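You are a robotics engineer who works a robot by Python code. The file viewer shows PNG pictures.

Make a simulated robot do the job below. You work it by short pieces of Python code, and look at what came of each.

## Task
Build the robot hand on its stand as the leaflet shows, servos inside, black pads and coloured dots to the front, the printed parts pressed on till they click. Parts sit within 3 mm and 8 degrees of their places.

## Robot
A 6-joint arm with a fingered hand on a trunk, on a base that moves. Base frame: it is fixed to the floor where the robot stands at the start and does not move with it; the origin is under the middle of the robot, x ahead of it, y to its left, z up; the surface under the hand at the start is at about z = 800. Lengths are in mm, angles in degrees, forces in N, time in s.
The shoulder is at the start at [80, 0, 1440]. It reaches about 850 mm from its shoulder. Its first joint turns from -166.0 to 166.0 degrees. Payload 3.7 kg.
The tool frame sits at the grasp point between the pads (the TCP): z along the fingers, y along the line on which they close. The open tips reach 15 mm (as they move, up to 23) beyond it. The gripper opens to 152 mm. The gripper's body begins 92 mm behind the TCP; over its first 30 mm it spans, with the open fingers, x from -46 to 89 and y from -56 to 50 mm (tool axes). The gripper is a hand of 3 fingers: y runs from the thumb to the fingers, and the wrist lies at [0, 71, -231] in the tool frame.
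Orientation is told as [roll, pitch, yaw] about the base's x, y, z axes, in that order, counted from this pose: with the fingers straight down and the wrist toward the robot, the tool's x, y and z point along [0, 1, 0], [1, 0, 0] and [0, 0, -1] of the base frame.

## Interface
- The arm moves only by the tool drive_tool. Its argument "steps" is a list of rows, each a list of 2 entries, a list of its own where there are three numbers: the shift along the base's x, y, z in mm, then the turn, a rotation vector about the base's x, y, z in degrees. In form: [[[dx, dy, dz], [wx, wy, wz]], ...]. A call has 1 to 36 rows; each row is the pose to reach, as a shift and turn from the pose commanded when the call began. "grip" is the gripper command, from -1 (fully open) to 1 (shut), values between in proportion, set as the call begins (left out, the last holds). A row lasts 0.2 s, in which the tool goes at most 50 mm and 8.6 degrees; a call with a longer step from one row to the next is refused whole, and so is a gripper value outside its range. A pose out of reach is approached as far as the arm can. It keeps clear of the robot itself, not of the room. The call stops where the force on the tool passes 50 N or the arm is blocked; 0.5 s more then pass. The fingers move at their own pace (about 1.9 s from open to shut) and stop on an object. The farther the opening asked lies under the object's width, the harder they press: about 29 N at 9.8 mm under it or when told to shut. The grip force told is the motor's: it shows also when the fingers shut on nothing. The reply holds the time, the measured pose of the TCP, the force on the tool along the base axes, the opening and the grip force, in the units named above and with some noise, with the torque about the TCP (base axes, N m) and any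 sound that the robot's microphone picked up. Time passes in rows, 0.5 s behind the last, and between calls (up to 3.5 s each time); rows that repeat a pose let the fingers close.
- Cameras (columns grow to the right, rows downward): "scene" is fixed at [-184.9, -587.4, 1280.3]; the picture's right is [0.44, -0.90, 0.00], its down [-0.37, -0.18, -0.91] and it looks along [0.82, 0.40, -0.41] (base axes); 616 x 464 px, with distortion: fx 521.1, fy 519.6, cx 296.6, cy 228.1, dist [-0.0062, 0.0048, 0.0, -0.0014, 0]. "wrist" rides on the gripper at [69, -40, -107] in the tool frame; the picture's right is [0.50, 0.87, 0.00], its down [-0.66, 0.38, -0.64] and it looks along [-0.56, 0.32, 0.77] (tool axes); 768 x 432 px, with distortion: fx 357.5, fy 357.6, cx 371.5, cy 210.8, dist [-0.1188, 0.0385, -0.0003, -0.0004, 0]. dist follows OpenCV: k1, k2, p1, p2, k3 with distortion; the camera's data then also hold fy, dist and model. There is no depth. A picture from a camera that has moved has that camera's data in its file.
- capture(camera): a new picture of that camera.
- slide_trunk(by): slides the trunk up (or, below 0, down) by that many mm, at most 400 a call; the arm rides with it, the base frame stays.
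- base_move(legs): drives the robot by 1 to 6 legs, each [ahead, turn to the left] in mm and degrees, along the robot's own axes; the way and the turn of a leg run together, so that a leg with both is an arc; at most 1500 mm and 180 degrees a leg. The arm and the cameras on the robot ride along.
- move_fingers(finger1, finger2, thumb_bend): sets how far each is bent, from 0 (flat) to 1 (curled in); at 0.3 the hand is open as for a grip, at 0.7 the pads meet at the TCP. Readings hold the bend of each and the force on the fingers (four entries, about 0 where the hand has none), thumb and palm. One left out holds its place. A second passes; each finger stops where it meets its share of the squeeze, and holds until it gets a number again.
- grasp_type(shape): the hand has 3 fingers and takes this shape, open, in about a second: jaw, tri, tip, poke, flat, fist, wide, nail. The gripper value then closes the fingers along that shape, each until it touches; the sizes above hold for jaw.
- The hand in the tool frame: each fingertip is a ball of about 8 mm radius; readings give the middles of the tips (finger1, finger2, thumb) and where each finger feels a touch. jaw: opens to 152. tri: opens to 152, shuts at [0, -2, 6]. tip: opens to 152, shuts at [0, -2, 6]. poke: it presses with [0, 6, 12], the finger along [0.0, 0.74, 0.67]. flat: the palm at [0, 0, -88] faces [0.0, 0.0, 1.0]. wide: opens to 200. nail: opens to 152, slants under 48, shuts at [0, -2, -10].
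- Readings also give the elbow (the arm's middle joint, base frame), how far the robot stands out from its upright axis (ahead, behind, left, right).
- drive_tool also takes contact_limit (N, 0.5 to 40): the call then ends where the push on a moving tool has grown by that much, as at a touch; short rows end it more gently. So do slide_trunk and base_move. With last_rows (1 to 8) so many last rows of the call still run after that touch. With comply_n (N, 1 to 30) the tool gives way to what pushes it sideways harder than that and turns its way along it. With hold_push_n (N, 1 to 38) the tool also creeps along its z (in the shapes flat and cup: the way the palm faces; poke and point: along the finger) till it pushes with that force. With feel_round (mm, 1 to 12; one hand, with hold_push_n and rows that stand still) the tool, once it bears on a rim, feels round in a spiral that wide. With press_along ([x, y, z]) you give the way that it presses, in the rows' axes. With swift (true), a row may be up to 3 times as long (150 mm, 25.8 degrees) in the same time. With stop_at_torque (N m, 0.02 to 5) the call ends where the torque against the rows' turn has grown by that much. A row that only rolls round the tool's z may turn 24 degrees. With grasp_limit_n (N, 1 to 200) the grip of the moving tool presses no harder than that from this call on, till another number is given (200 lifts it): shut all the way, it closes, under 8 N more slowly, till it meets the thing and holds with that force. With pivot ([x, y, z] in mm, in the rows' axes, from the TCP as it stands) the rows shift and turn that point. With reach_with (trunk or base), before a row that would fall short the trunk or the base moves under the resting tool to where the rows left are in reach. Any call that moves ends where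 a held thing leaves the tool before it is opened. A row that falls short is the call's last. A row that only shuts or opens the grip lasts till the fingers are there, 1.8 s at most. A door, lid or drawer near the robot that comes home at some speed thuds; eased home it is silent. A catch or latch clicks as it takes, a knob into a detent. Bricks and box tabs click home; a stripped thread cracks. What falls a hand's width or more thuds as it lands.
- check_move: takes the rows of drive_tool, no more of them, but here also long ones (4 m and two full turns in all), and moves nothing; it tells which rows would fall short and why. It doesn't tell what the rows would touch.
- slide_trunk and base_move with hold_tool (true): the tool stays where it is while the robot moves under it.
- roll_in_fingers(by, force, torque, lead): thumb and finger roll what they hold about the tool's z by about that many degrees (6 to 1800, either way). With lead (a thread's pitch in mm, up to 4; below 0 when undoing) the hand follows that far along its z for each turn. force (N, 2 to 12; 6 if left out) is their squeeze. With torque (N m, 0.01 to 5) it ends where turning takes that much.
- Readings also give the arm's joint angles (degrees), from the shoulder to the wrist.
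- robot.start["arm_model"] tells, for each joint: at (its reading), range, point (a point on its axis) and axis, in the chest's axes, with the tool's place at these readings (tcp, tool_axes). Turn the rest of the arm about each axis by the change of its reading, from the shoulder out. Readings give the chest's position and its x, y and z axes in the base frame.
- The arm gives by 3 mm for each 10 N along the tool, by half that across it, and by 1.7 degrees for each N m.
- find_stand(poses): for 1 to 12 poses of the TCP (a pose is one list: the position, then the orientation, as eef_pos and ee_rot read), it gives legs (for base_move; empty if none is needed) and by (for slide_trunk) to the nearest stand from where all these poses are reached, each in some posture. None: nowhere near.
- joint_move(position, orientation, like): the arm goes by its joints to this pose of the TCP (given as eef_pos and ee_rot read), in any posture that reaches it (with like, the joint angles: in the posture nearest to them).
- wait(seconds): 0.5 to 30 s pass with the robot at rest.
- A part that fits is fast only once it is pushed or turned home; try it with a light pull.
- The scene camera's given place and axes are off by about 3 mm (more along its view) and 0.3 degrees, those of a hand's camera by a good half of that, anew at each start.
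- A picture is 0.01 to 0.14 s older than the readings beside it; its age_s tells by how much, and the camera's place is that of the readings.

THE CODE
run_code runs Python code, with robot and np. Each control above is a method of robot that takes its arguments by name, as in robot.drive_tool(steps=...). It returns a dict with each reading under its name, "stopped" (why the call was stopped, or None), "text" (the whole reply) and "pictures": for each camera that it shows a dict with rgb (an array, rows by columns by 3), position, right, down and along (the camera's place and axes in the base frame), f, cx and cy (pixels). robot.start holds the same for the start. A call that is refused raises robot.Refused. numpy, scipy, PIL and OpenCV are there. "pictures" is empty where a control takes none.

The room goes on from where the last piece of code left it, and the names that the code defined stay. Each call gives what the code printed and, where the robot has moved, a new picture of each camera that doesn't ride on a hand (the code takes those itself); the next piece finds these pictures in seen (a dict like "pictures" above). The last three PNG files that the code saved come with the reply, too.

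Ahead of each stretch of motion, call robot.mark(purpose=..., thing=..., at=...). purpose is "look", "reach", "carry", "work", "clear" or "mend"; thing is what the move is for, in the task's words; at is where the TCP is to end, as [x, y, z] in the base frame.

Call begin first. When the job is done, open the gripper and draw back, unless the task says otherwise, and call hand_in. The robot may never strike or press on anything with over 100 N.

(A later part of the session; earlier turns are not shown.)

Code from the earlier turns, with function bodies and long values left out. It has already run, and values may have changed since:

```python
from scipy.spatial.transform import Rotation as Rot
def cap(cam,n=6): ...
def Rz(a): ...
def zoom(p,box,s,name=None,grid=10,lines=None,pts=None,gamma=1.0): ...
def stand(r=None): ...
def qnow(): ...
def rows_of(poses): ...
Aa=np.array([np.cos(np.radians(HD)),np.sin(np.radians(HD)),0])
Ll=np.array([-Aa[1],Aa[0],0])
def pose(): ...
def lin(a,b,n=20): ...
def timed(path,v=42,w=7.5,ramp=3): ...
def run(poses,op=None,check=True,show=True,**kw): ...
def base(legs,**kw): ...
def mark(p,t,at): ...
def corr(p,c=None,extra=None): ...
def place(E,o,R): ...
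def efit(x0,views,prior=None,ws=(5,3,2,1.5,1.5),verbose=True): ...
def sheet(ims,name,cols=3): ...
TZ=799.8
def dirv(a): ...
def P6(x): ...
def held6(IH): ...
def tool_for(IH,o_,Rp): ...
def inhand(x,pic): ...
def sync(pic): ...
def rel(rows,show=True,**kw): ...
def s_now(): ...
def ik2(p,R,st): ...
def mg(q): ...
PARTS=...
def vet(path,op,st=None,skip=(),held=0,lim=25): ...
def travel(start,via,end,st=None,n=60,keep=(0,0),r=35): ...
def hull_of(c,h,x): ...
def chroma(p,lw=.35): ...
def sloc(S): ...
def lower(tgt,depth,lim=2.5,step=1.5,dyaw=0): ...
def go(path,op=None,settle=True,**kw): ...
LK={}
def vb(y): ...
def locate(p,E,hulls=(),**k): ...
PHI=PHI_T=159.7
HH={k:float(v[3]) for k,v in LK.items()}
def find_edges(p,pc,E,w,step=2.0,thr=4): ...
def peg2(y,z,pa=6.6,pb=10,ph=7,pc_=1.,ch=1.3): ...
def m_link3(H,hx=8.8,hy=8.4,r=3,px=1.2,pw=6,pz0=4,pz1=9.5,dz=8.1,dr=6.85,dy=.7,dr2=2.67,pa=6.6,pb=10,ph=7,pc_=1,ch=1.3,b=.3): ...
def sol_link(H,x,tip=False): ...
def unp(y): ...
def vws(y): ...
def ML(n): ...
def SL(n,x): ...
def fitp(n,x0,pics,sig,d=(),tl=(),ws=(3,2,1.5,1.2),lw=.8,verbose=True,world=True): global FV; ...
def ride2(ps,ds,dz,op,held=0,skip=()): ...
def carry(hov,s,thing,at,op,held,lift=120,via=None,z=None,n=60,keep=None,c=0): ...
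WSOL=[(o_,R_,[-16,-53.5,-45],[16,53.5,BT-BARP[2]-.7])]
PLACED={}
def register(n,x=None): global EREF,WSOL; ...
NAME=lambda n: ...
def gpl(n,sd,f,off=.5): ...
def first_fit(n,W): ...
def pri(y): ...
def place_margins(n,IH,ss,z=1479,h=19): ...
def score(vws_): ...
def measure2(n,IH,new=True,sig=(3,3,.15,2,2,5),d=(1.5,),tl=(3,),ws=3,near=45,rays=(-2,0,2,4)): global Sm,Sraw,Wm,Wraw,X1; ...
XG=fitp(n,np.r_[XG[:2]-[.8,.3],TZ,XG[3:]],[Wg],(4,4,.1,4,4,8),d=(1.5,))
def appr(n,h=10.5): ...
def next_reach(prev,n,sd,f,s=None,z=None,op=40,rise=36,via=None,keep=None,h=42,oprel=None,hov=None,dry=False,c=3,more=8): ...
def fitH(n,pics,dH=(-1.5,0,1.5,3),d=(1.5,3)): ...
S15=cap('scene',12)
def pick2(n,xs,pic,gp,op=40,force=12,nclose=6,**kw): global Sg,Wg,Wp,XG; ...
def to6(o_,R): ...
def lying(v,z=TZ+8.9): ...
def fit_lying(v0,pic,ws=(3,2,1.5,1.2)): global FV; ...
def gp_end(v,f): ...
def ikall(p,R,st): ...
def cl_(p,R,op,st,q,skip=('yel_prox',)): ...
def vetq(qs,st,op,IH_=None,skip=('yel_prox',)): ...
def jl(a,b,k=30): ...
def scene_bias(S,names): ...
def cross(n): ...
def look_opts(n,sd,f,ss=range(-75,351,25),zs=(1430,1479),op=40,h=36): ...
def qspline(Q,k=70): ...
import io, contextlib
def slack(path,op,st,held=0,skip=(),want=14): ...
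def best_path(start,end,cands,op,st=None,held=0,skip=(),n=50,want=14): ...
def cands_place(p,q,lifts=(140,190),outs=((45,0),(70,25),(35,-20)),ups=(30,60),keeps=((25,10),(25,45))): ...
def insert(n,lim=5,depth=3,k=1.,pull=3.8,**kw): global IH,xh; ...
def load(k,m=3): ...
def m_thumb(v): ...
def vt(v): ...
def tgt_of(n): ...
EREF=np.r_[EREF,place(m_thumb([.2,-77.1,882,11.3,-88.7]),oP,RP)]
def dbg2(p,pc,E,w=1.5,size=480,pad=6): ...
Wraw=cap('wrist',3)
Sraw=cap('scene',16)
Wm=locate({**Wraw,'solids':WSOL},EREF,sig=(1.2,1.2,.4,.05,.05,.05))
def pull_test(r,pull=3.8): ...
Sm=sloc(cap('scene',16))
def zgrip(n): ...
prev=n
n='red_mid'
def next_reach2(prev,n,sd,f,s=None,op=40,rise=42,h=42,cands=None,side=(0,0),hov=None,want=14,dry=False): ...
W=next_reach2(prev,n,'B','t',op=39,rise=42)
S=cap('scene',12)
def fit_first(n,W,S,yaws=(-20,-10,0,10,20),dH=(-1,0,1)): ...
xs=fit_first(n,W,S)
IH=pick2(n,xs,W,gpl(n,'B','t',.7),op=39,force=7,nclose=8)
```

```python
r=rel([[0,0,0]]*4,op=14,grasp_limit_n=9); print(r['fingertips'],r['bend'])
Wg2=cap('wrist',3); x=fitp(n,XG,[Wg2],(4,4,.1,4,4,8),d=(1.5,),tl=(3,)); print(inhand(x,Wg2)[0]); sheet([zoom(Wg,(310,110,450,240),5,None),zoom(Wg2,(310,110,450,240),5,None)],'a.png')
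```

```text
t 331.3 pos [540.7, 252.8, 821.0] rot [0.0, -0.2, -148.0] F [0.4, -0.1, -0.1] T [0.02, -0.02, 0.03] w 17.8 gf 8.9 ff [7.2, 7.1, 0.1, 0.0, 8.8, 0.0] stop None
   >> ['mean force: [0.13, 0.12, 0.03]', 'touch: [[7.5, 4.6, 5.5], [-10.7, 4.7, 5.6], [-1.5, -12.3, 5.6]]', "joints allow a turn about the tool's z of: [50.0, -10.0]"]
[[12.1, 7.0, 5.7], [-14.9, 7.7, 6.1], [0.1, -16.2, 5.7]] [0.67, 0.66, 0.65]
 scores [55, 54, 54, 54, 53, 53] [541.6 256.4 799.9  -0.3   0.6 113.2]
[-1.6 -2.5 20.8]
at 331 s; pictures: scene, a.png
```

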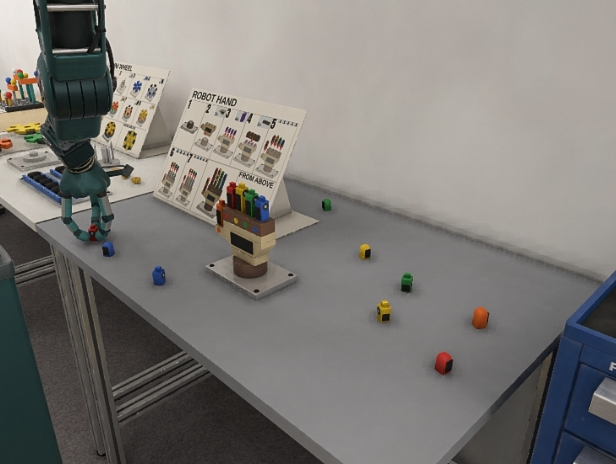

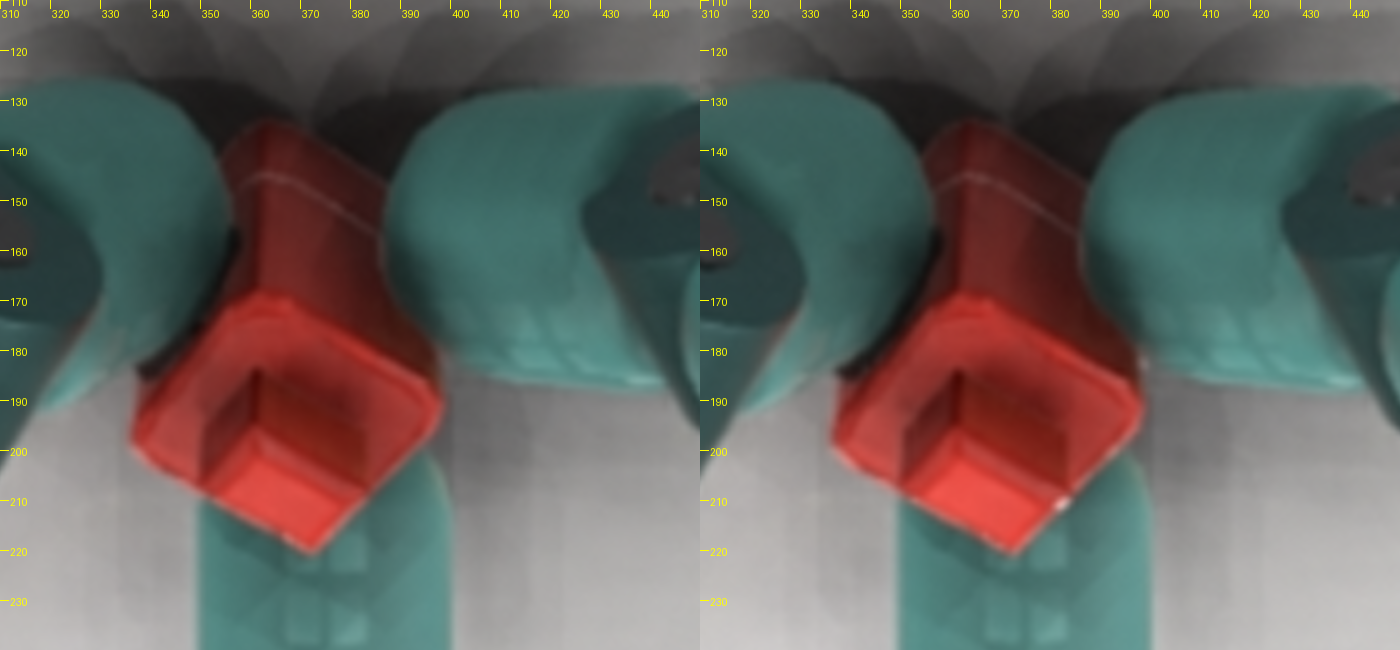

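```python
IH=inhand(x,Wg2); hov=tool_for(IH,tgt_of(n)+[0,0,18],Rz(PHI)); p,q=pose()[0],hov[0]
C=[([p+[0,0,L]+Aa*o,q+Aa*a+Ll*l+[0,0,u]],k) for L,o in((100,0),(150,0),(150,-30)) for a,l in((0,50),(0,110),(30,60)) for u in(4,12) for k in((30,10),(30,50))]
path=best_path(pose(),hov,C,20,held=IH[0][2],want=16,n=70)
vet(path,20,held=IH[0][2])
```

```text
best (2, 9, 8, ('built', 68, 8), 42) [array([541., 253., 921.]), array([ 613.,  -49., 1010.])] (30, 10) ok: 36 of 36
vet: joint margin 2, largest joint step 8, {'table': 5, 'built': 8}
at 331 s; pictures: none, as the robot has not moved
```

```python
mark('carry',NAME(n),hov[0]-[0,0,18]); go(path,w=7.5)
xh,IH=measure2(n,IH)
```

```text
t 342.7 pos [564.5, -94.5, 1006.1] rot [-0.2, 0.3, -101.3] F [0.3, 0.4, -0.5] T [0.01, -0.02, 0.03] w 18.6 gf 6.2 ff [3.7, 6.1, 0.0, 0.0, 6.8, 0.0] stop None
   >> ['touch: [[7.1, 4.9, 6.1], [-11.3, 3.7, 6.2], [-0.7, -10.8, 6.2]]', "joints allow a turn about the tool's z of: [70.0, 0.0]"]
fit [(409, 0.28)]
 cam shift [ 0.06  2.5  -1.85 -0.51  0.1   0.28]
 wrist only [564.4 -90.3 985.3   0.9  -0.7 158.9]
 along ray [(np.float64(2.5), 69, 16), (np.float64(0.4), 66, 16), (np.float64(0.4), 66, 16), (np.float64(0.0), 64, 17)]
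 both       [565.8 -89.9 987.8   0.5   0.3 159.3]
 off target [ 2.4  2.2 20.2] yaw -0.4 in hand [ 0.5 -3.2 17.5]
at 343 s; pictures: scene, fit.png
```

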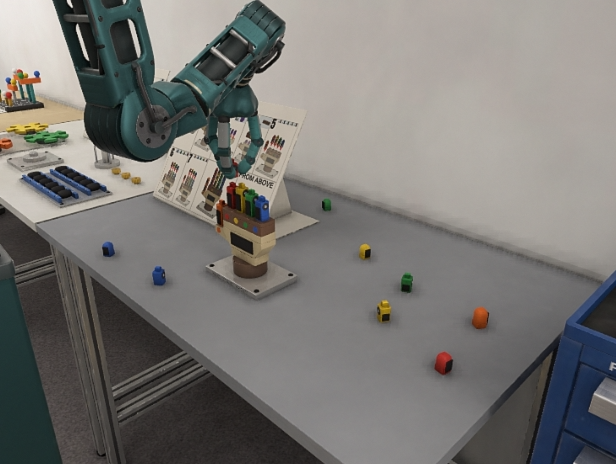

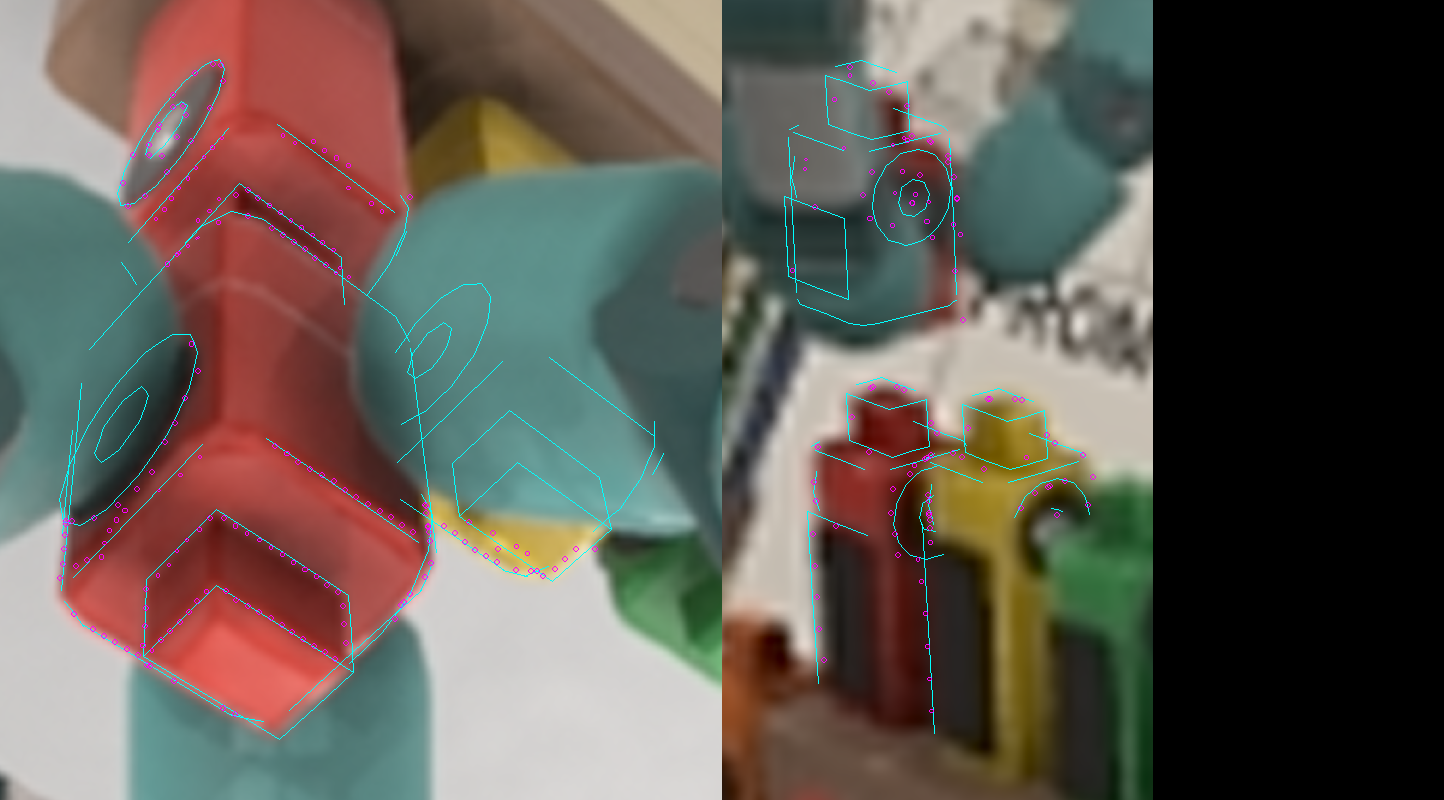

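```python
def measure2(n,IH,new=True,sig=(3,3,.15,2,2,5),d=(1.5,),tl=(3,),ws=3,near=45,rays=(-2,0,2,4),scene=True,lsig=(1.2,1.2,1.2,.1,.1,.1)):
    global Wm,Sm,Wraw,Sraw,X1
    if new: Wraw=cap('wrist',3);Sraw=cap('scene',12)
    W=Wraw;Sm=sloc(Sraw); sync(W); x0=held6(IH); H=HH[n]
    xx=fitp(n,x0,[W],sig,d=d,tl=tl,world=False,verbose=False)
    Wm=locate({**W,'solids':WSOL+SL(n,xx)},EREF,[hull_of([0,0,H/2+(0 if 'tip' in n else 3)],[9,9,H/2+(0 if 'tip' in n else 3)],xx)],sig=lsig); Wm.pop('solids'); I=inhand(xx,W); sync(Wm); x0=held6(I)
    X1=x1=fitp(n,x0,[Wm],sig,ws=(1.5,1.2),verbose=False); print(' wrist only',x1,x1[:3]-tgt_of(n))
    v=x1[:3]+[0,0,H*.6]-corr(Wm)['position']; v/=np.linalg.norm(v); res=[]
    for t in rays:
        x=fitp(n,x1+np.r_[v*t,0,0,0],[Wm]+[Sm]*ws,(3,3,.6,2,2,5),ws=(1.5,1.5,1.2),verbose=False); s_=score(FV[:2]); res.append((s_[1]+.1*s_[0]-1.5*abs(x[2]-x1[2]),x,FV,s_))
    print(' along ray',[(round(float(r[1][2]-x1[2]),1),round(r[3][0]),round(r[3][1])) for r in res])
    _,x,F,_=max(res,key=lambda r:r[0]); print(' both      ',x)
    if not scene: x=x1; E=place(ML(n),*P6(x)); F=[(f[0],f[1],E) for f in F]
    nr=EREF[np.linalg.norm(EREF[:,0]-x[:3],axis=1)<near]
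    sheet([dbg2(F[0][0],F[0][1],np.r_[F[0][2],nr],size=800,pad=10),dbg2(F[1][0],F[1][1],np.r_[F[1][2],nr],size=800,pad=5)],'fit.png')
    print(' off target',x[:3]-tgt_of(n),'yaw',round(x[5]-PHI,1),'in hand',inhand(x,Wm)[0])
    return x,inhand(x,Wm)
IH=inhand(X1,Wm); sync(Wm); appr(n); xh,IH=measure2(n,IH,scene=False,near=35)
```

```text
vet: joint margin 3, largest joint step 1, {'built': 1}
None [-0.2, -0.4, -0.2]
fit [(463, 0.34)]
 cam shift [-0.78  2.23 -1.83 -0.34  0.02  0.3 ]
 wrist only [563.5 -92.5 978.8   0.3   0.2 158.9] [ 0.1 -0.4 11.2]
 along ray [(0.4, 63, 18), (0.3, 62, 18), (0.2, 62, 18), (0.0, 61, 16)]
 both       [563.5 -92.7 979.   -0.1   0.4 159. ]
 off target [ 0.1 -0.4 11.2] yaw -0.8 in hand [-0.6 -2.9 19.9]
at 344 s; pictures: scene, fit.png
```

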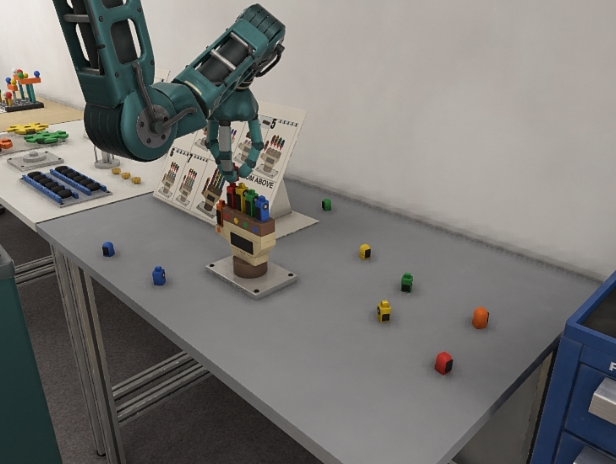

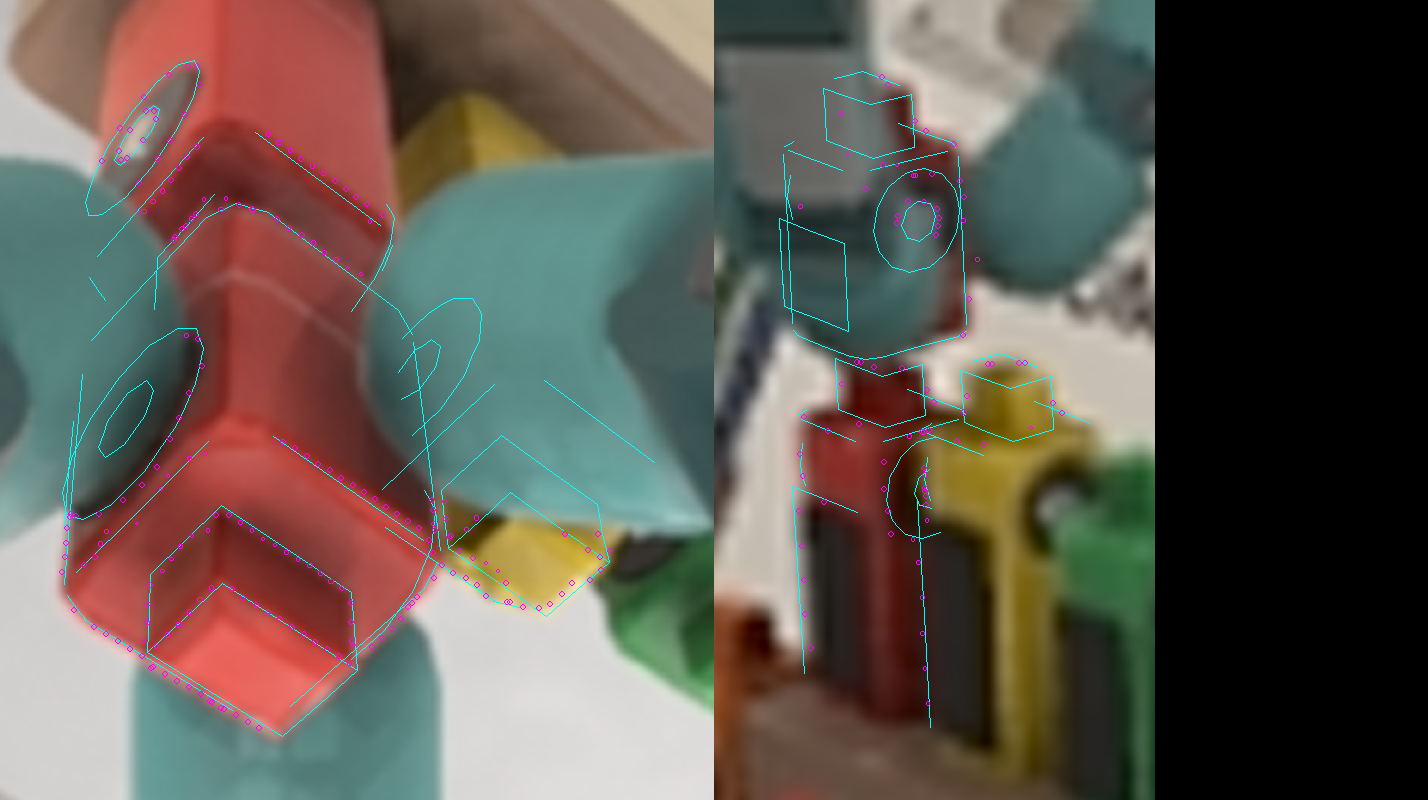

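```python
def insert(n,lim=5,depth=3,k=1.,pull=3.3,**kw):
    global xh,IH
    t=tgt_of(n); mark('work',NAME(n),pose()[0]+t-xh[:3]); dy=(PHI-xh[5]+180)%360-180
    got,r=lower(np.r_[xh[:2]+(t[:2]-xh[:2])*k,t[2]],depth,lim=lim,dyaw=dy if abs(dy)>1.5 else 0); good=False
    if 'snap' in r['text']: good=pull_test(r,pull)
    xh,IH=measure2(n,IH,sig=(3,3,.7,2,2,5),**kw); return good
print(insert(n,scene=False,near=35))
```

```text
t 346.8 pos [563.1, -95.2, 987.4] rot [-0.5, -0.6, -100.8] F [0.5, -0.2, 1.4] T [0.01, 0.01, 0.0] w 18.0 gf 9.5 ff [6.5, 9.2, 0.1, 0.0, 9.4, 0.0] stop stopped in row 11: the force on the tool changed by as much as was asked; the commanded pose now lies on the row's line, as far along as the tool got
   >> ['touch: [[6.5, 5.4, 5.2], [-10.7, 3.3, 5.3], [-1.3, -11.0, 4.2]]', "joints allow a turn about the tool's z of: [70.0, 0.0]", 'heard: snap', "stopped in row 11: the force on the tool changed by as much as was asked; the commanded pose now lies on the row's line, as far along as the tool got"]
below rim by -0.3
t 348.7 pos [562.8, -95.3, 988.4] rot [-0.5, -0.6, -100.8] F [2.3, 1.3, -4.2] T [-0.01, -0.07, -0.01] w 18.1 gf 8.8 ff [6.1, 8.1, 0.1, 0.0, 8.8, 0.0] stop None
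   >> ['mean force: [1.58, 1.18, -3.52]', 'touch: [[7.4, 5.1, 5.3], [-10.3, 4.4, 4.8], [-1.2, -11.2, 5.8]]', "joints allow a turn about the tool's z of: [70.0, 0.0]"]
pull force -3.52 rose 1.0
fit [(458, 0.37)]
 cam shift [-0.19  0.48 -1.64 -0.25  0.01  0.19]
 wrist only [564.2 -91.9 970.    0.4   0.3 158.7] [0.8 0.2 2.4]
 along ray [(1.6, 66, 23), (0.1, 68, 15), (-1.1, 65, 18), (-1.5, 59, 19)]
 both       [564.9 -91.7 971.6   0.1   1.1 159.6]
 off target [0.8 0.2 2.4] yaw -1.0 in hand [ 0.5 -3.5 17.8]
True
at 349 s; pictures: scene, fit.png
```

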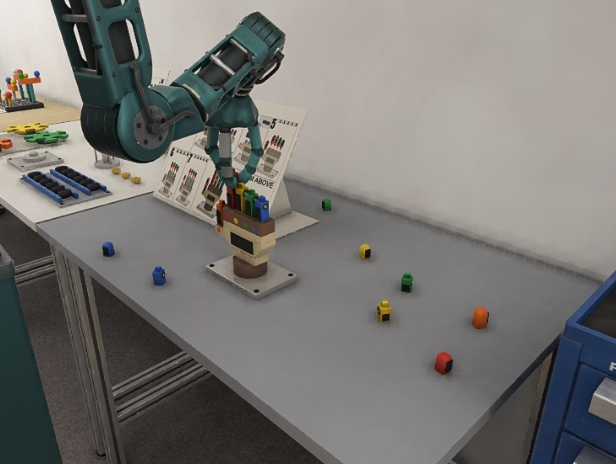

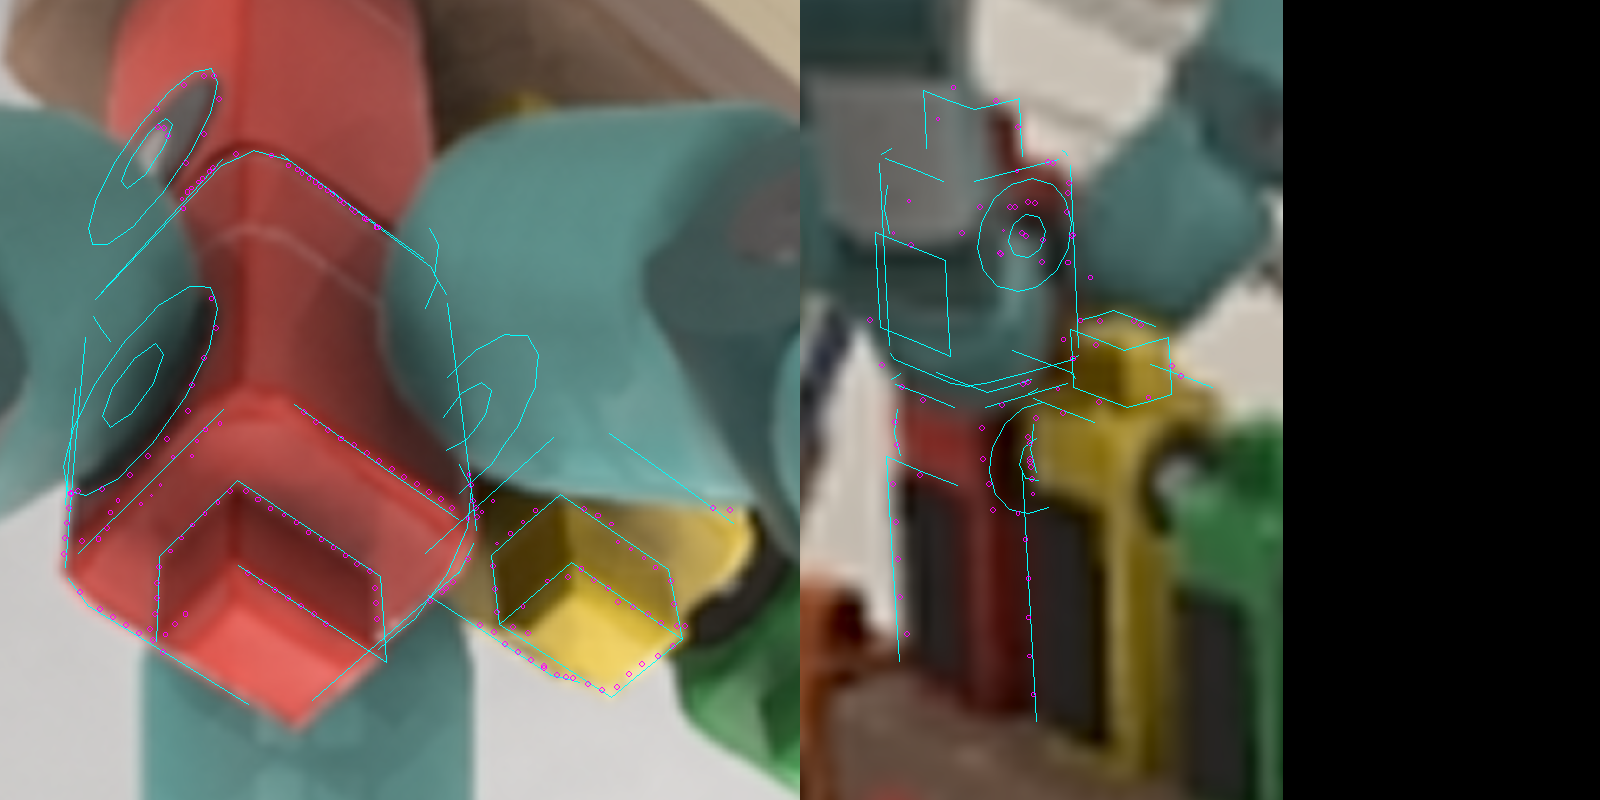

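```python
register(n); prev=n; n='yel_mid'
look_opts(n,'A','f1',range(150,191,8),zs=(1479,))
def cands_over(up,q):
    return [([up+[0,0,m]+Aa*a+Ll*l,q+[0,0,max(22,b*(up[2]-q[2]))]+(up-q)*[c,c,0]],(0,0)) for m in(2,8) for a,l in((-45,-10),(45,-10),(0,-40),(-25,-40),(30,-45)) for b,c in((.6,.3),(.9,.35))]
next_reach2(prev,n,'A','f1',op=40,rise=33,cands=cands_over,want=12,dry=True)
```

```text
yel_mid A f1 419 370
            150     158     166     174     182     190   
1479 pick    6/68g  11/68g  16/68g  16/68g  15/68g  14/68g
1479 place   5       5       4       4       2       1    
best (-1, 16, 3, ('built', 0, 15), 9) [array([ 602., -119., 1029.]), array([ 535., -293., 1005.])] (0, 0) ok: 0 of 20
Traceback (most recent call last):
  File "code183", line 5, in <module>
    next_reach2(prev,n,'A','f1',op=40,rise=33,cands=cands_over,want=12,dry=True)
    ~~~~~~~~~~~^^^^^^^^^^^^^^^^^^^^^^^^^^^^^^^^^^^^^^^^^^^^^^^^^^^^^^^^^^^^^^^^^
  File "code175", line 8, in next_reach2
    path=best_path((up,R),pre,C,op,want=want); vet(path,op)
  File "code154", line 18, in best_path
    assert out[0][0]<500; return out[0][1]
           ^^^^^^^^^^^^^
AssertionError
at 349 s; pictures: none, as the robot has not moved
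```

```python
def best_path(start,end,cands,op,st=None,held=0,skip=(),n=50,want=14):
    st=st or stand(); out=[]; mm=min(1,mg(ik2(*start,st))-.7,mg(ik2(*end,st))-.7)
    for via,keep in cands:
        with contextlib.redirect_stdout(io.StringIO()): path=travel(start,via,end,st=st,keep=keep,n=n,r=45)
        m,s,j,w=slack(path,op,st,held,skip,want); P=np.array([start[0]]+[p for p,_ in path]); Rs=Rot.from_matrix(np.array([start[1]]+[R for _,R in path]))
        T=np.maximum(np.linalg.norm(np.diff(P,axis=0),axis=1)/42,np.degrees((Rs[1:]*Rs[:-1].inv()).magnitude())/8).sum()
        out.append((T+(0 if m>max(mm,-1.2) and s>0 and j<15 else 1000-min(s,0)-min(m,0)),path,(round(m,1),round(s),round(j),w,round(T)),via,keep))
    out.sort(key=lambda o:o[0]); print('best',out[0][2],[np.round(v) for v in out[0][3]],out[0][4],'ok:',sum(o[0]<500 for o in out),'of',len(out))
    assert out[0][0]<500; return out[0][1]
def next_reach2(prev,n,sd,f,s=None,op=40,rise=42,h=42,cands=None,side=(0,0),hov=None,want=14,dry=False):
    ds=0 if s is None else s-s_now()
    if hov is None: g=gpl(n,sd,f)(np.r_[LK[n][:2],TZ,0,0,LK[n][2]]); hov=(g[0]+[0,0,h],g[1])
    pre=(hov[0]-dirv(stand()[2])*ds,hov[1]); p,R=pose(); sv=Aa*side[0]+Ll*side[1]; up=p+[0,0,rise]+sv; q=pre[0]
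    C=cands(up,q) if cands else [([up+[0,0,m]+(q-up)*[a,a,0],q+[0,0,max(22,b*(up[2]-q[2]))]+(up-q)*[c,c,0]],(0,0)) for m,a in((4,.08),(14,.05)) for b,c in((.5,.25),(.8,.3),(1,.3))]
    path=best_path((up,R),pre,C,op,want=want); vet(path,op)
    if ds: assert ride2(pre,ds,0,op)>10
    if dry: return
    mark('clear',NAME(prev),up); r=rel([[*sv[:2],-1.5]]*3+[[*sv[:2],v*rise] for v in(.1,.32,.66,1)],op=op); assert not r['stopped']
    mark('reach',NAME(n),hov[0]); go(path,op=op,settle=not ds,w=8)
    if ds: base([[ds,0]])
    return cap('wrist',3)
W=next_reach2(prev,n,'A','f1',op=40,rise=27,cands=cands_over,want=10,h=38); S=cap('scene',12); xs=fit_first(n,W,S,yaws=(-15,0,15))
```

```text
best (np.float64(-0.2), 1, 3, ('built', 2, 2), 9) [array([ 576., -147., 1017.]), array([ 532., -308.,  952.])] (0, 0) ok: 12 of 20
vet: joint margin -0, largest joint step 3, {'built': 2, 'yel_mid': 16}
t 350.5 pos [563.9, -96.2, 1017.9] rot [-0.5, -0.6, -100.8] F [0.2, -0.1, 0.7] T [-0.01, 0.04, -0.01] w 39.9 gf 0.0 ff [0.0, 0.0, 0.0, 0.0, 0.0, 0.1] stop None
   >> ["joints allow a turn about the tool's z of: [70.0, 0.0]"]
t 353.3 pos [518.5, -400.9, 855.3] rot [-0.1, -0.1, -120.8] F [-0.7, -0.7, 0.7] T [-0.01, 0.02, 0.01] w 39.9 gf 0.0 ff [0.1, 0.0, 0.1, 0.0, 0.0, 0.0] stop None
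   >> ["joints allow a turn about the tool's z of: [100.0, -240.0]"]
[([211.0, 223.0], [57.0, 36.0]), ([220.0, 222.0], [93.0, 36.0]), ([220.0, 224.0], [92.0, 36.0])]
[(24.0, [79.0, 36.0]), (25.0, [92.0, 36.0]), (26.0, [98.0, 37.0])]
fit [(169, 0.35), (47, 0.27)]
H 26.7 [[ 517.5 -398.7  220.6]
 [ 515.1 -398.8  221.3]]
at 353 s; pictures: scene, a.png
```

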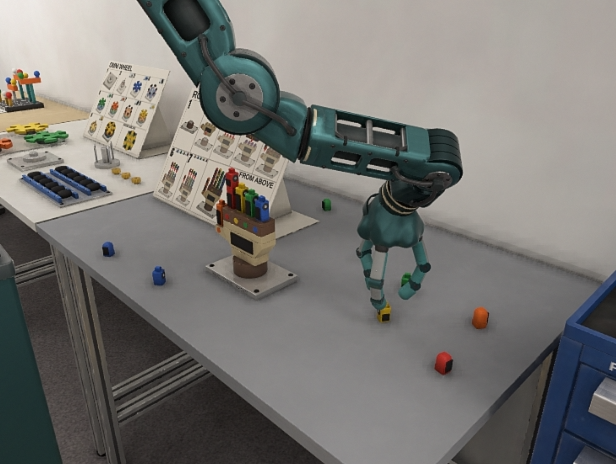

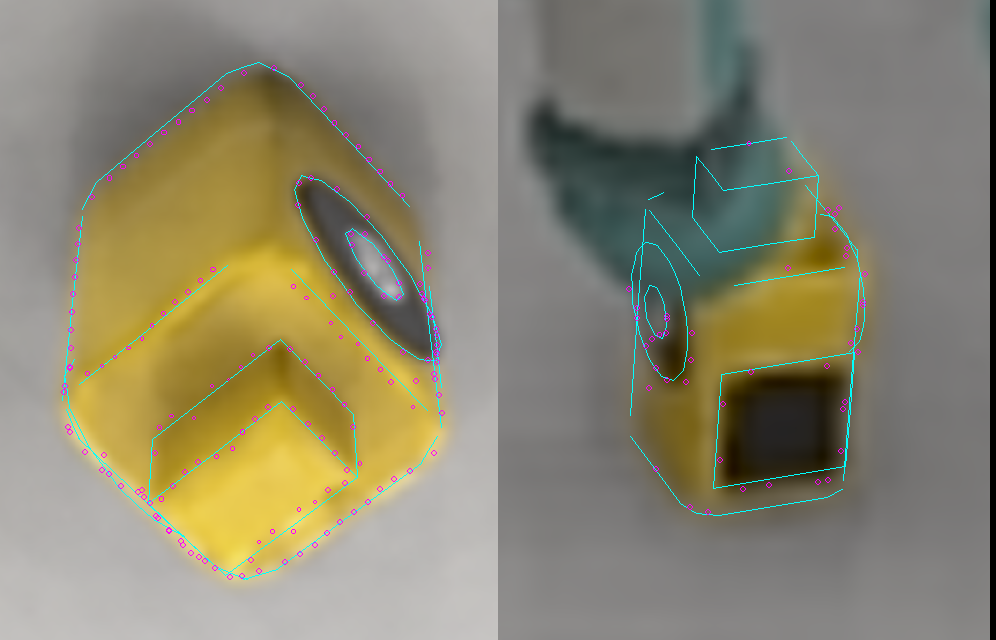

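```python
def built_view(name='b.png'):
    Sx=sloc(cap('scene',16)); a=zoom(Sx,(200,135,295,255),8,None,grid=0,gamma=.8); E=np.concatenate([place(ML(k),*P6(v)) for k,v in PLACED.items()])
    b=dbg2({**chroma(Sx,.8),'solids':WSOL},corr(Sx),E,size=900,w=1); sheet([a,b],name,2); return Sx
built_view()
def pick2(n,xs,pic,gp,op=40,force=7.5,nclose=7,opc=13,**kw):
    global Wg,Wp,XG,Sg
    sync(pic); g=gp(xs); a=(g[0]+[0,0,17],g[1]); m_=vet(lin(pose(),a,4)+lin(a,g,3),op,skip=(n,)); assert m_[0]>0 and m_[1]>1
    mark('reach',NAME(n),g[0])
    m=(a[0]+[0,0,max(3,.35*(pose()[0][2]-a[0][2]))],a[1])
    r=run(timed(lin(pose(),m)+lin(m,a),v=16,ramp=2)+[a],op=op,show=False,**kw); assert not r['stopped'],r['stopped']
    Wp=W=cap('wrist',3); xs=fitp(n,xs,[W],(4,4,.1,.05,.05,6),d=(1,2,3),ws=(3,2,1.5,1.2)); sync(W); g=gp(xs); print('shift',g[0]-pose()[0])
    im=dbg2(*FV[0],size=600,pad=20); im.save('pick.png')
    assert np.linalg.norm((g[0]-pose()[0])[:2])<5 and abs(xs[2]-TZ)<4
    m=(g[0]+[0,0,9],g[1])
    r=run(timed(lin(pose(),m)+lin(m,g),v=7,ramp=1),check=False,show=False,**kw); assert not r['stopped'],r['stopped']
    r=rel([[0,0,0]]*nclose,op=opc,grasp_limit_n=force); print(r['fingertips'],r['bend'])
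    Wg=cap('wrist',3); Sg=cap('scene',8)
    XG=xh=fitp(n,xs,[Wg],(4,4,.1,4,4,8),d=(1.5,3),tl=(3,6)); I=inhand(xh,Wg); print('held',I[0])
    sheet([im,dbg2(*FV[0],size=600,pad=20)],'pick.png'); PARTS.pop(n,None)
    return I
HH[n]=25.6
IH=pick2(n,xs,W,gpl(n,'A','f1',.7))
hov=place_margins(n,IH,(125,160),h=18)
```

```text
vet: joint margin 7, largest joint step 5, {'table': 5}
 scores [104, 104, 104, 103, 103, 96] [ 516.8 -398.6  799.8   -0.    -0.   220.2]
shift [ -0.3  -0.9 -16.7]
t 357.7 pos [518.0, -397.2, 820.0] rot [0.1, 0.0, -109.5] F [0.2, -0.8, 0.2] T [0.0, -0.01, 0.0] w 21.3 gf 7.1 ff [6.2, 5.7, 0.0, 0.1, 5.3, 0.1] stop None
   >> ['mean force: [-0.08, 0.2, 0.09]', 'touch: [[8.0, 5.8, 4.9], [-9.9, 7.4, 5.1], [-0.8, -10.3, 5.4]]', "joints allow a turn about the tool's z of: [110.0, -10.0]"]
[[12.8, 7.7, 5.4], [-15.9, 8.6, 5.5], [0.3, -16.9, 5.3]] [0.67, 0.65, 0.64]
 scores [69, 68, 61, 58, 53, 52] [ 516.1 -398.8  799.8   -1.3    2.3  223.8]
held [-1.3  0.5 20.3]
now s 161 [ 553.9 -118.1 1010.9] [   1.7    1.8 -173.5]
125 [5, 4, 4] [-16.7  -7.6 123.3   7.8 -74.6 166.8]
160 [3, 2, 1] [-19.5 -13.3 128.4   5.9 -73.7 169.4]
at 358 s; pictures: scene, b.png, pick.png
```

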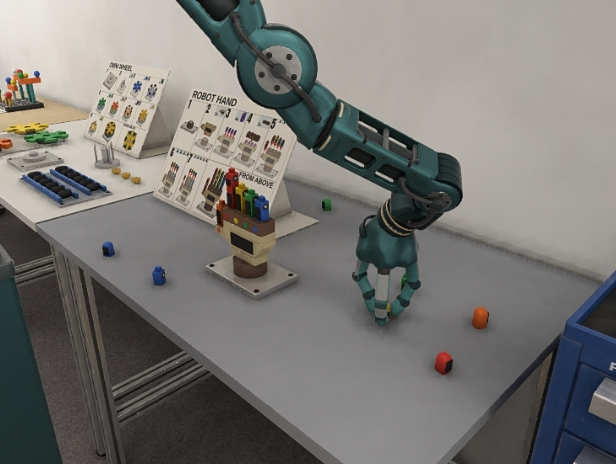

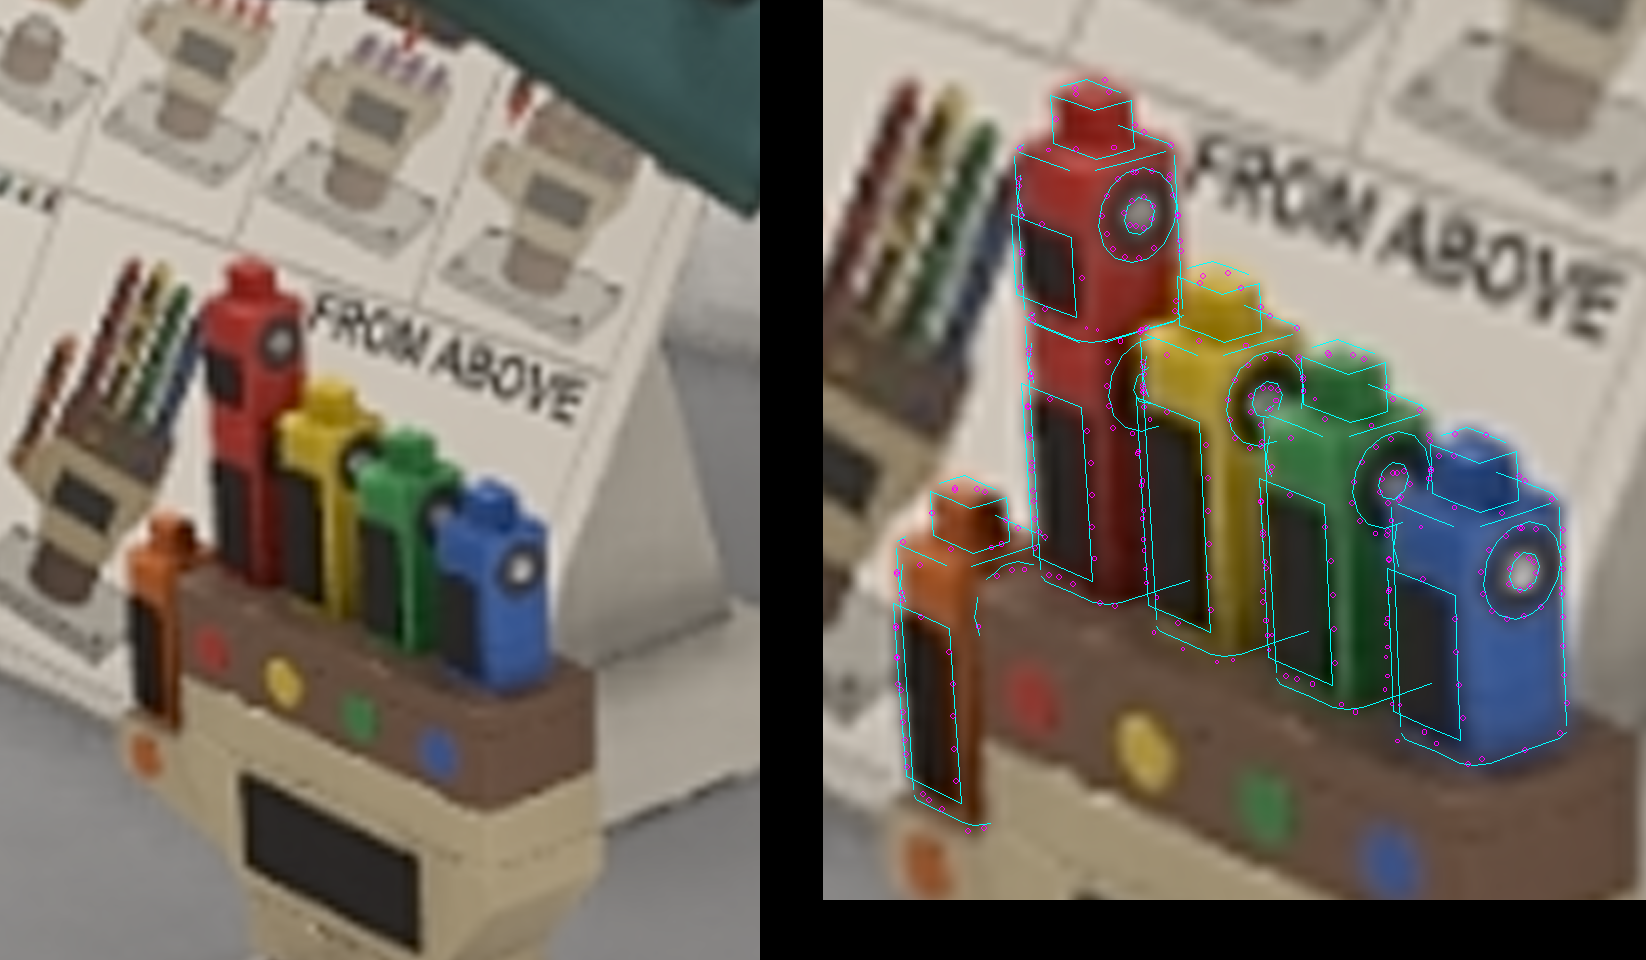

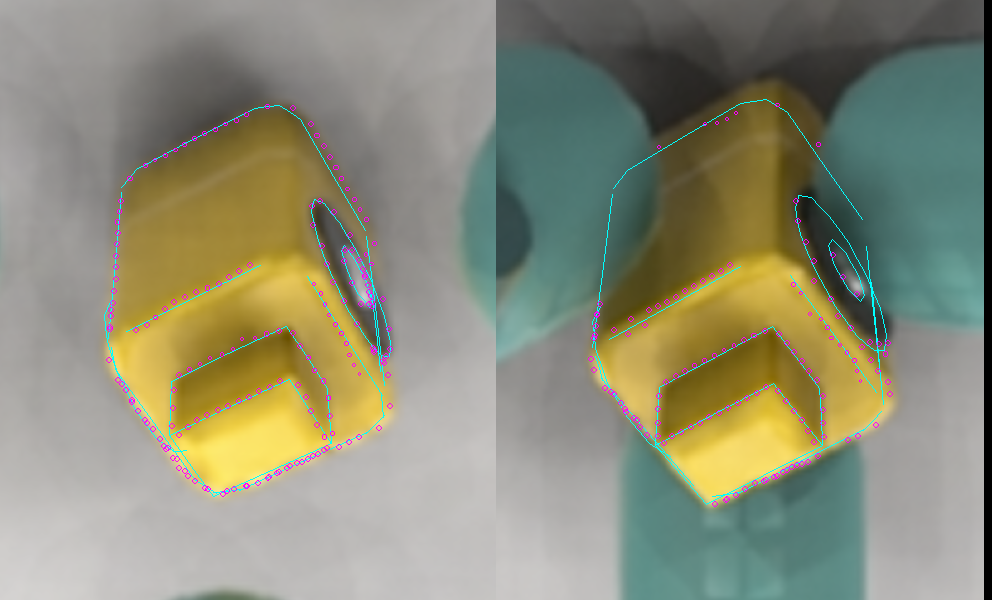

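```python
def sceneH(nn,S,x0,Hs=(23,24.5,26,27.5,29)):
    H0=HH[nn]; res=[]; cp=chroma(S,.8); pc=corr(S)
    def vw(y):
        HH[nn]=y[0]; E=ML(nn)@Rz(y[3]).T; E[:,:2]+=[y[1],y[2],TZ]; return [({**cp,'solids':SL(nn,[y[1],y[2],TZ,0,0,y[3]])},pc,E)]
    for H in Hs:
        for d in(-2,0,2):
            y=efit([H,x0[0]+d*.85,x0[1]+d*.5,x0[2]],vw,lambda y:np.r_[(y[3]-x0[2])/4,(y[0]-H)/5],ws=(2,1.5,1.2,1),verbose=False); res.append((score(vw(y))[0],y))
    s_,y=max(res,key=lambda r:r[0]); im=dbg2(*vw(y)[0],size=450); HH[nn]=H0; print(nn,y,round(s_)); return im
S15l=sloc(S15)
sheet([sceneH('yel_mid',S15l,(517,-398.6,220)),sceneH('green_mid',S15l,(623.3,-408,187)),sceneH('blue_mid',S15l,(453.6,7.8,19)),sceneH('red_mid',S15l,(541,255.5,121.5)),sceneH('red_prox',S15l,(667,-194,-9),(38,40,42)),sceneH('or_prox',S15l,(557,176,-19),(40,42,44))],'a.png',6)
```

```text
yel_mid [  26.3  516.9 -397.8  219.8] 54
green_mid [  24.8  625.6 -406.2  186.5] 35
blue_mid [ 25.6 454.6   6.5  12.8] 49
red_mid [ 25.9 541.1 253.7 121.4] 37
red_prox [  39.3  666.4 -192.6   -8.7] 57
or_prox [ 41.5 556.6 175.9 -19.4] 50
at 358 s; pictures: none, as the robot has not moved
```

```python
HH[n]=26.; HH['green_mid']=25.5; HH['blue_mid']=25.6
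XG=fitp(n,XG,[Wg],(4,4,.1,4,4,8),d=(1.,2),tl=(2,4),lw=.5); IH=inhand(XG,Wg); dbg2(*FV[0],size=600,pad=20).save('b.png')
hov=place_margins(n,IH,(160,),h=18); p,q=pose()[0],hov[0]
C=[([p+[0,0,L]+(q-p)*[c,c,0],q+Aa*a+Ll*l+[0,0,u]],k) for L,c in((120,.1),(180,.2)) for a,l in((0,-45),(-35,-35),(30,-35)) for u in(8,18) for k in((20,25),)]
path=best_path(pose(),hov,C,20,held=IH[0][2],want=16); vet(path,20,held=IH[0][2])
```

```text
scores [63, 62, 61, 61, 61, 61] [ 516.5 -398.9  799.9   -1.6    2.2  224.2]
now s 161 [ 553.7 -117.8 1010.9] [   1.5    2.1 -174. ]
160 [2, 2, 1] [-19.5 -13.6 128.5   5.9 -73.2 169.8]
best (np.float64(1.6), 3, 5, ('built', 38, 19), 9) [array([ 522., -369.,  940.]), array([ 539., -160., 1019.])] (20, 25) ok: 10 of 12
vet: joint margin 2, largest joint step 5, {'table': 5, 'built': 6}
at 358 s; pictures: b.png
```

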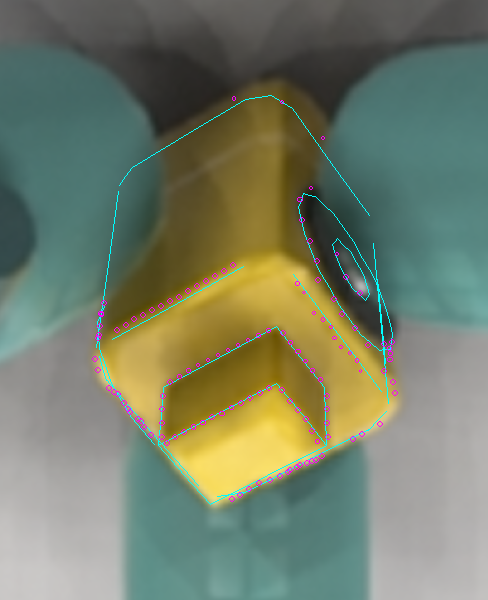

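```python
mark('carry',NAME(n),hov[0]-[0,0,18]); go(path,w=7.5)
xh,IH=measure2(n,IH,near=35,tl=(2,4))
```

```text
t 360.7 pos [553.7, -117.5, 1010.3] rot [1.7, 1.9, -173.9] F [1.4, 0.1, -1.0] T [0.0, -0.01, 0.0] w 20.1 gf 7.7 ff [6.7, 6.0, 0.1, 0.1, 4.8, 0.1] stop None
   >> ['touch: [[8.0, 6.2, 5.4], [-9.1, 7.1, 5.7], [-0.9, -9.6, 4.5]]', "joints allow a turn about the tool's z of: [0.0, -70.0]"]
fit [(495, 0.35)]
 cam shift [-0.43  2.31 -1.58 -0.04  0.08  0.2 ]
 wrist only [ 553.9 -116.8  989.6   -1.4    0.1  161.8] [-0.1  0.7 17. ]
 along ray [(0.6, 76, 23), (0.5, 76, 24), (0.5, 76, 23), (-3.1, 55, 12)]
 both       [ 553.7 -117.7  990.1   -2.5    0.7  162.9]
 off target [-0.3 -0.2 17.6] yaw 3.2 in hand [ 1.6  0.3 19.4]
at 361 s; pictures: scene, fit.png
```

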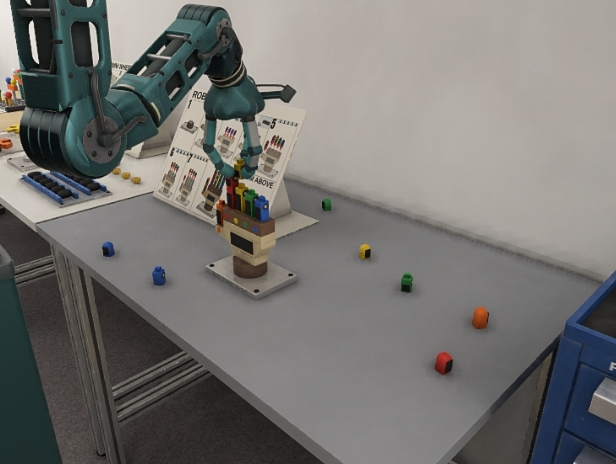

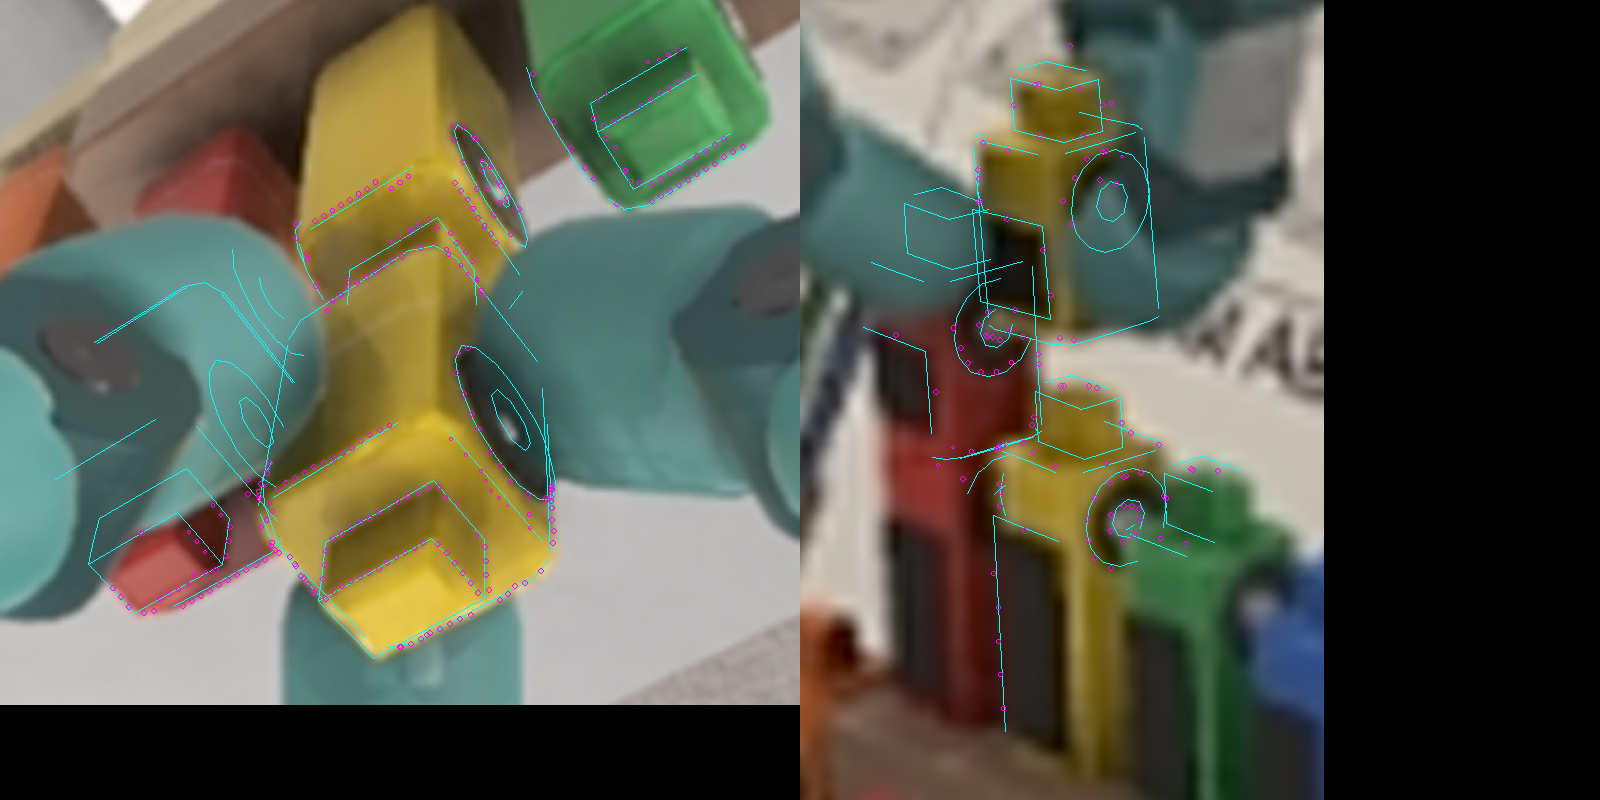

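```python
xm=(xh+X1)/2; xm[:3]=xh[:3]*.7+X1[:3]*.3; IH=inhand(xm,Wm); hov=place_margins(n,IH,(100,125,161),h=10.5)
t=tool_for(IH,tgt_of(n),Rz(PHI)); print(robot.check_move(steps=rows_of([hov,t]))['text']); print(qnow(),robot.start['arm_model'])
```

```text
now s 161 [ 553.4 -116.2 1002.6] [  -0.2    2.4 -176.4]
100 [4, 3, 2] [-14.7  -4.  119.4   8.8 -73.9 168.4]
125 [2, 2, 1] [-16.2  -8.  123.4   7.8 -73.7 169.8]
161 [0, -1, -1] [-19.1 -13.9 128.6   5.8 -72.7 172.4]
every row is in reach
fingertips at the last pose, as now bent (base frame): [[546.0, -134.0, 988.0], [543.0, -105.0, 988.0], [569.0, -119.0, 989.0]]
[-20.1 -12.4 132.4   5.2 -78.4 170.6] {'at': [49.99, 69.18, 0.0, 21.72, -32.96, -115.17, -57.8], 'range': [[-164.0, 164.0], [-66.0, 124.0], [0.0, 0.0], [2.0, 147.0], [-164.0, 164.0], [-115.0, 55.0], [-172.0, 172.0]], 'point': [[80.0, 0.3, 98.3], [80.0, 0.2, 0.1], [141.5, -73.1, -36.3], [293.1, -253.7, -88.4], [347.3, -318.2, -122.2], [461.7, -454.5, -119.3], [416.7, -454.5, -172.9]], 'axis': [[0.0, -0.0002, -1.0], [-0.766, -0.6429, 0.0001], [0.0, 0.0, 0.0], [-0.766, -0.6429, 0.0001], [0.6428, -0.7659, 0.0159], [-0.6482, -0.5328, 0.544], [-0.6428, -0.0001, -0.7661]], 'slides': [False, False, False, False, False, False, False], 'tcp': [390.9, -454.6, -349.9], 'tool_axes': [[-0.0001, 1.0, -0.0001], [1.0, 0.0001, 0.0], [0.0, -0.0001, -1.0]]}
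at 361 s; pictures: scene
```

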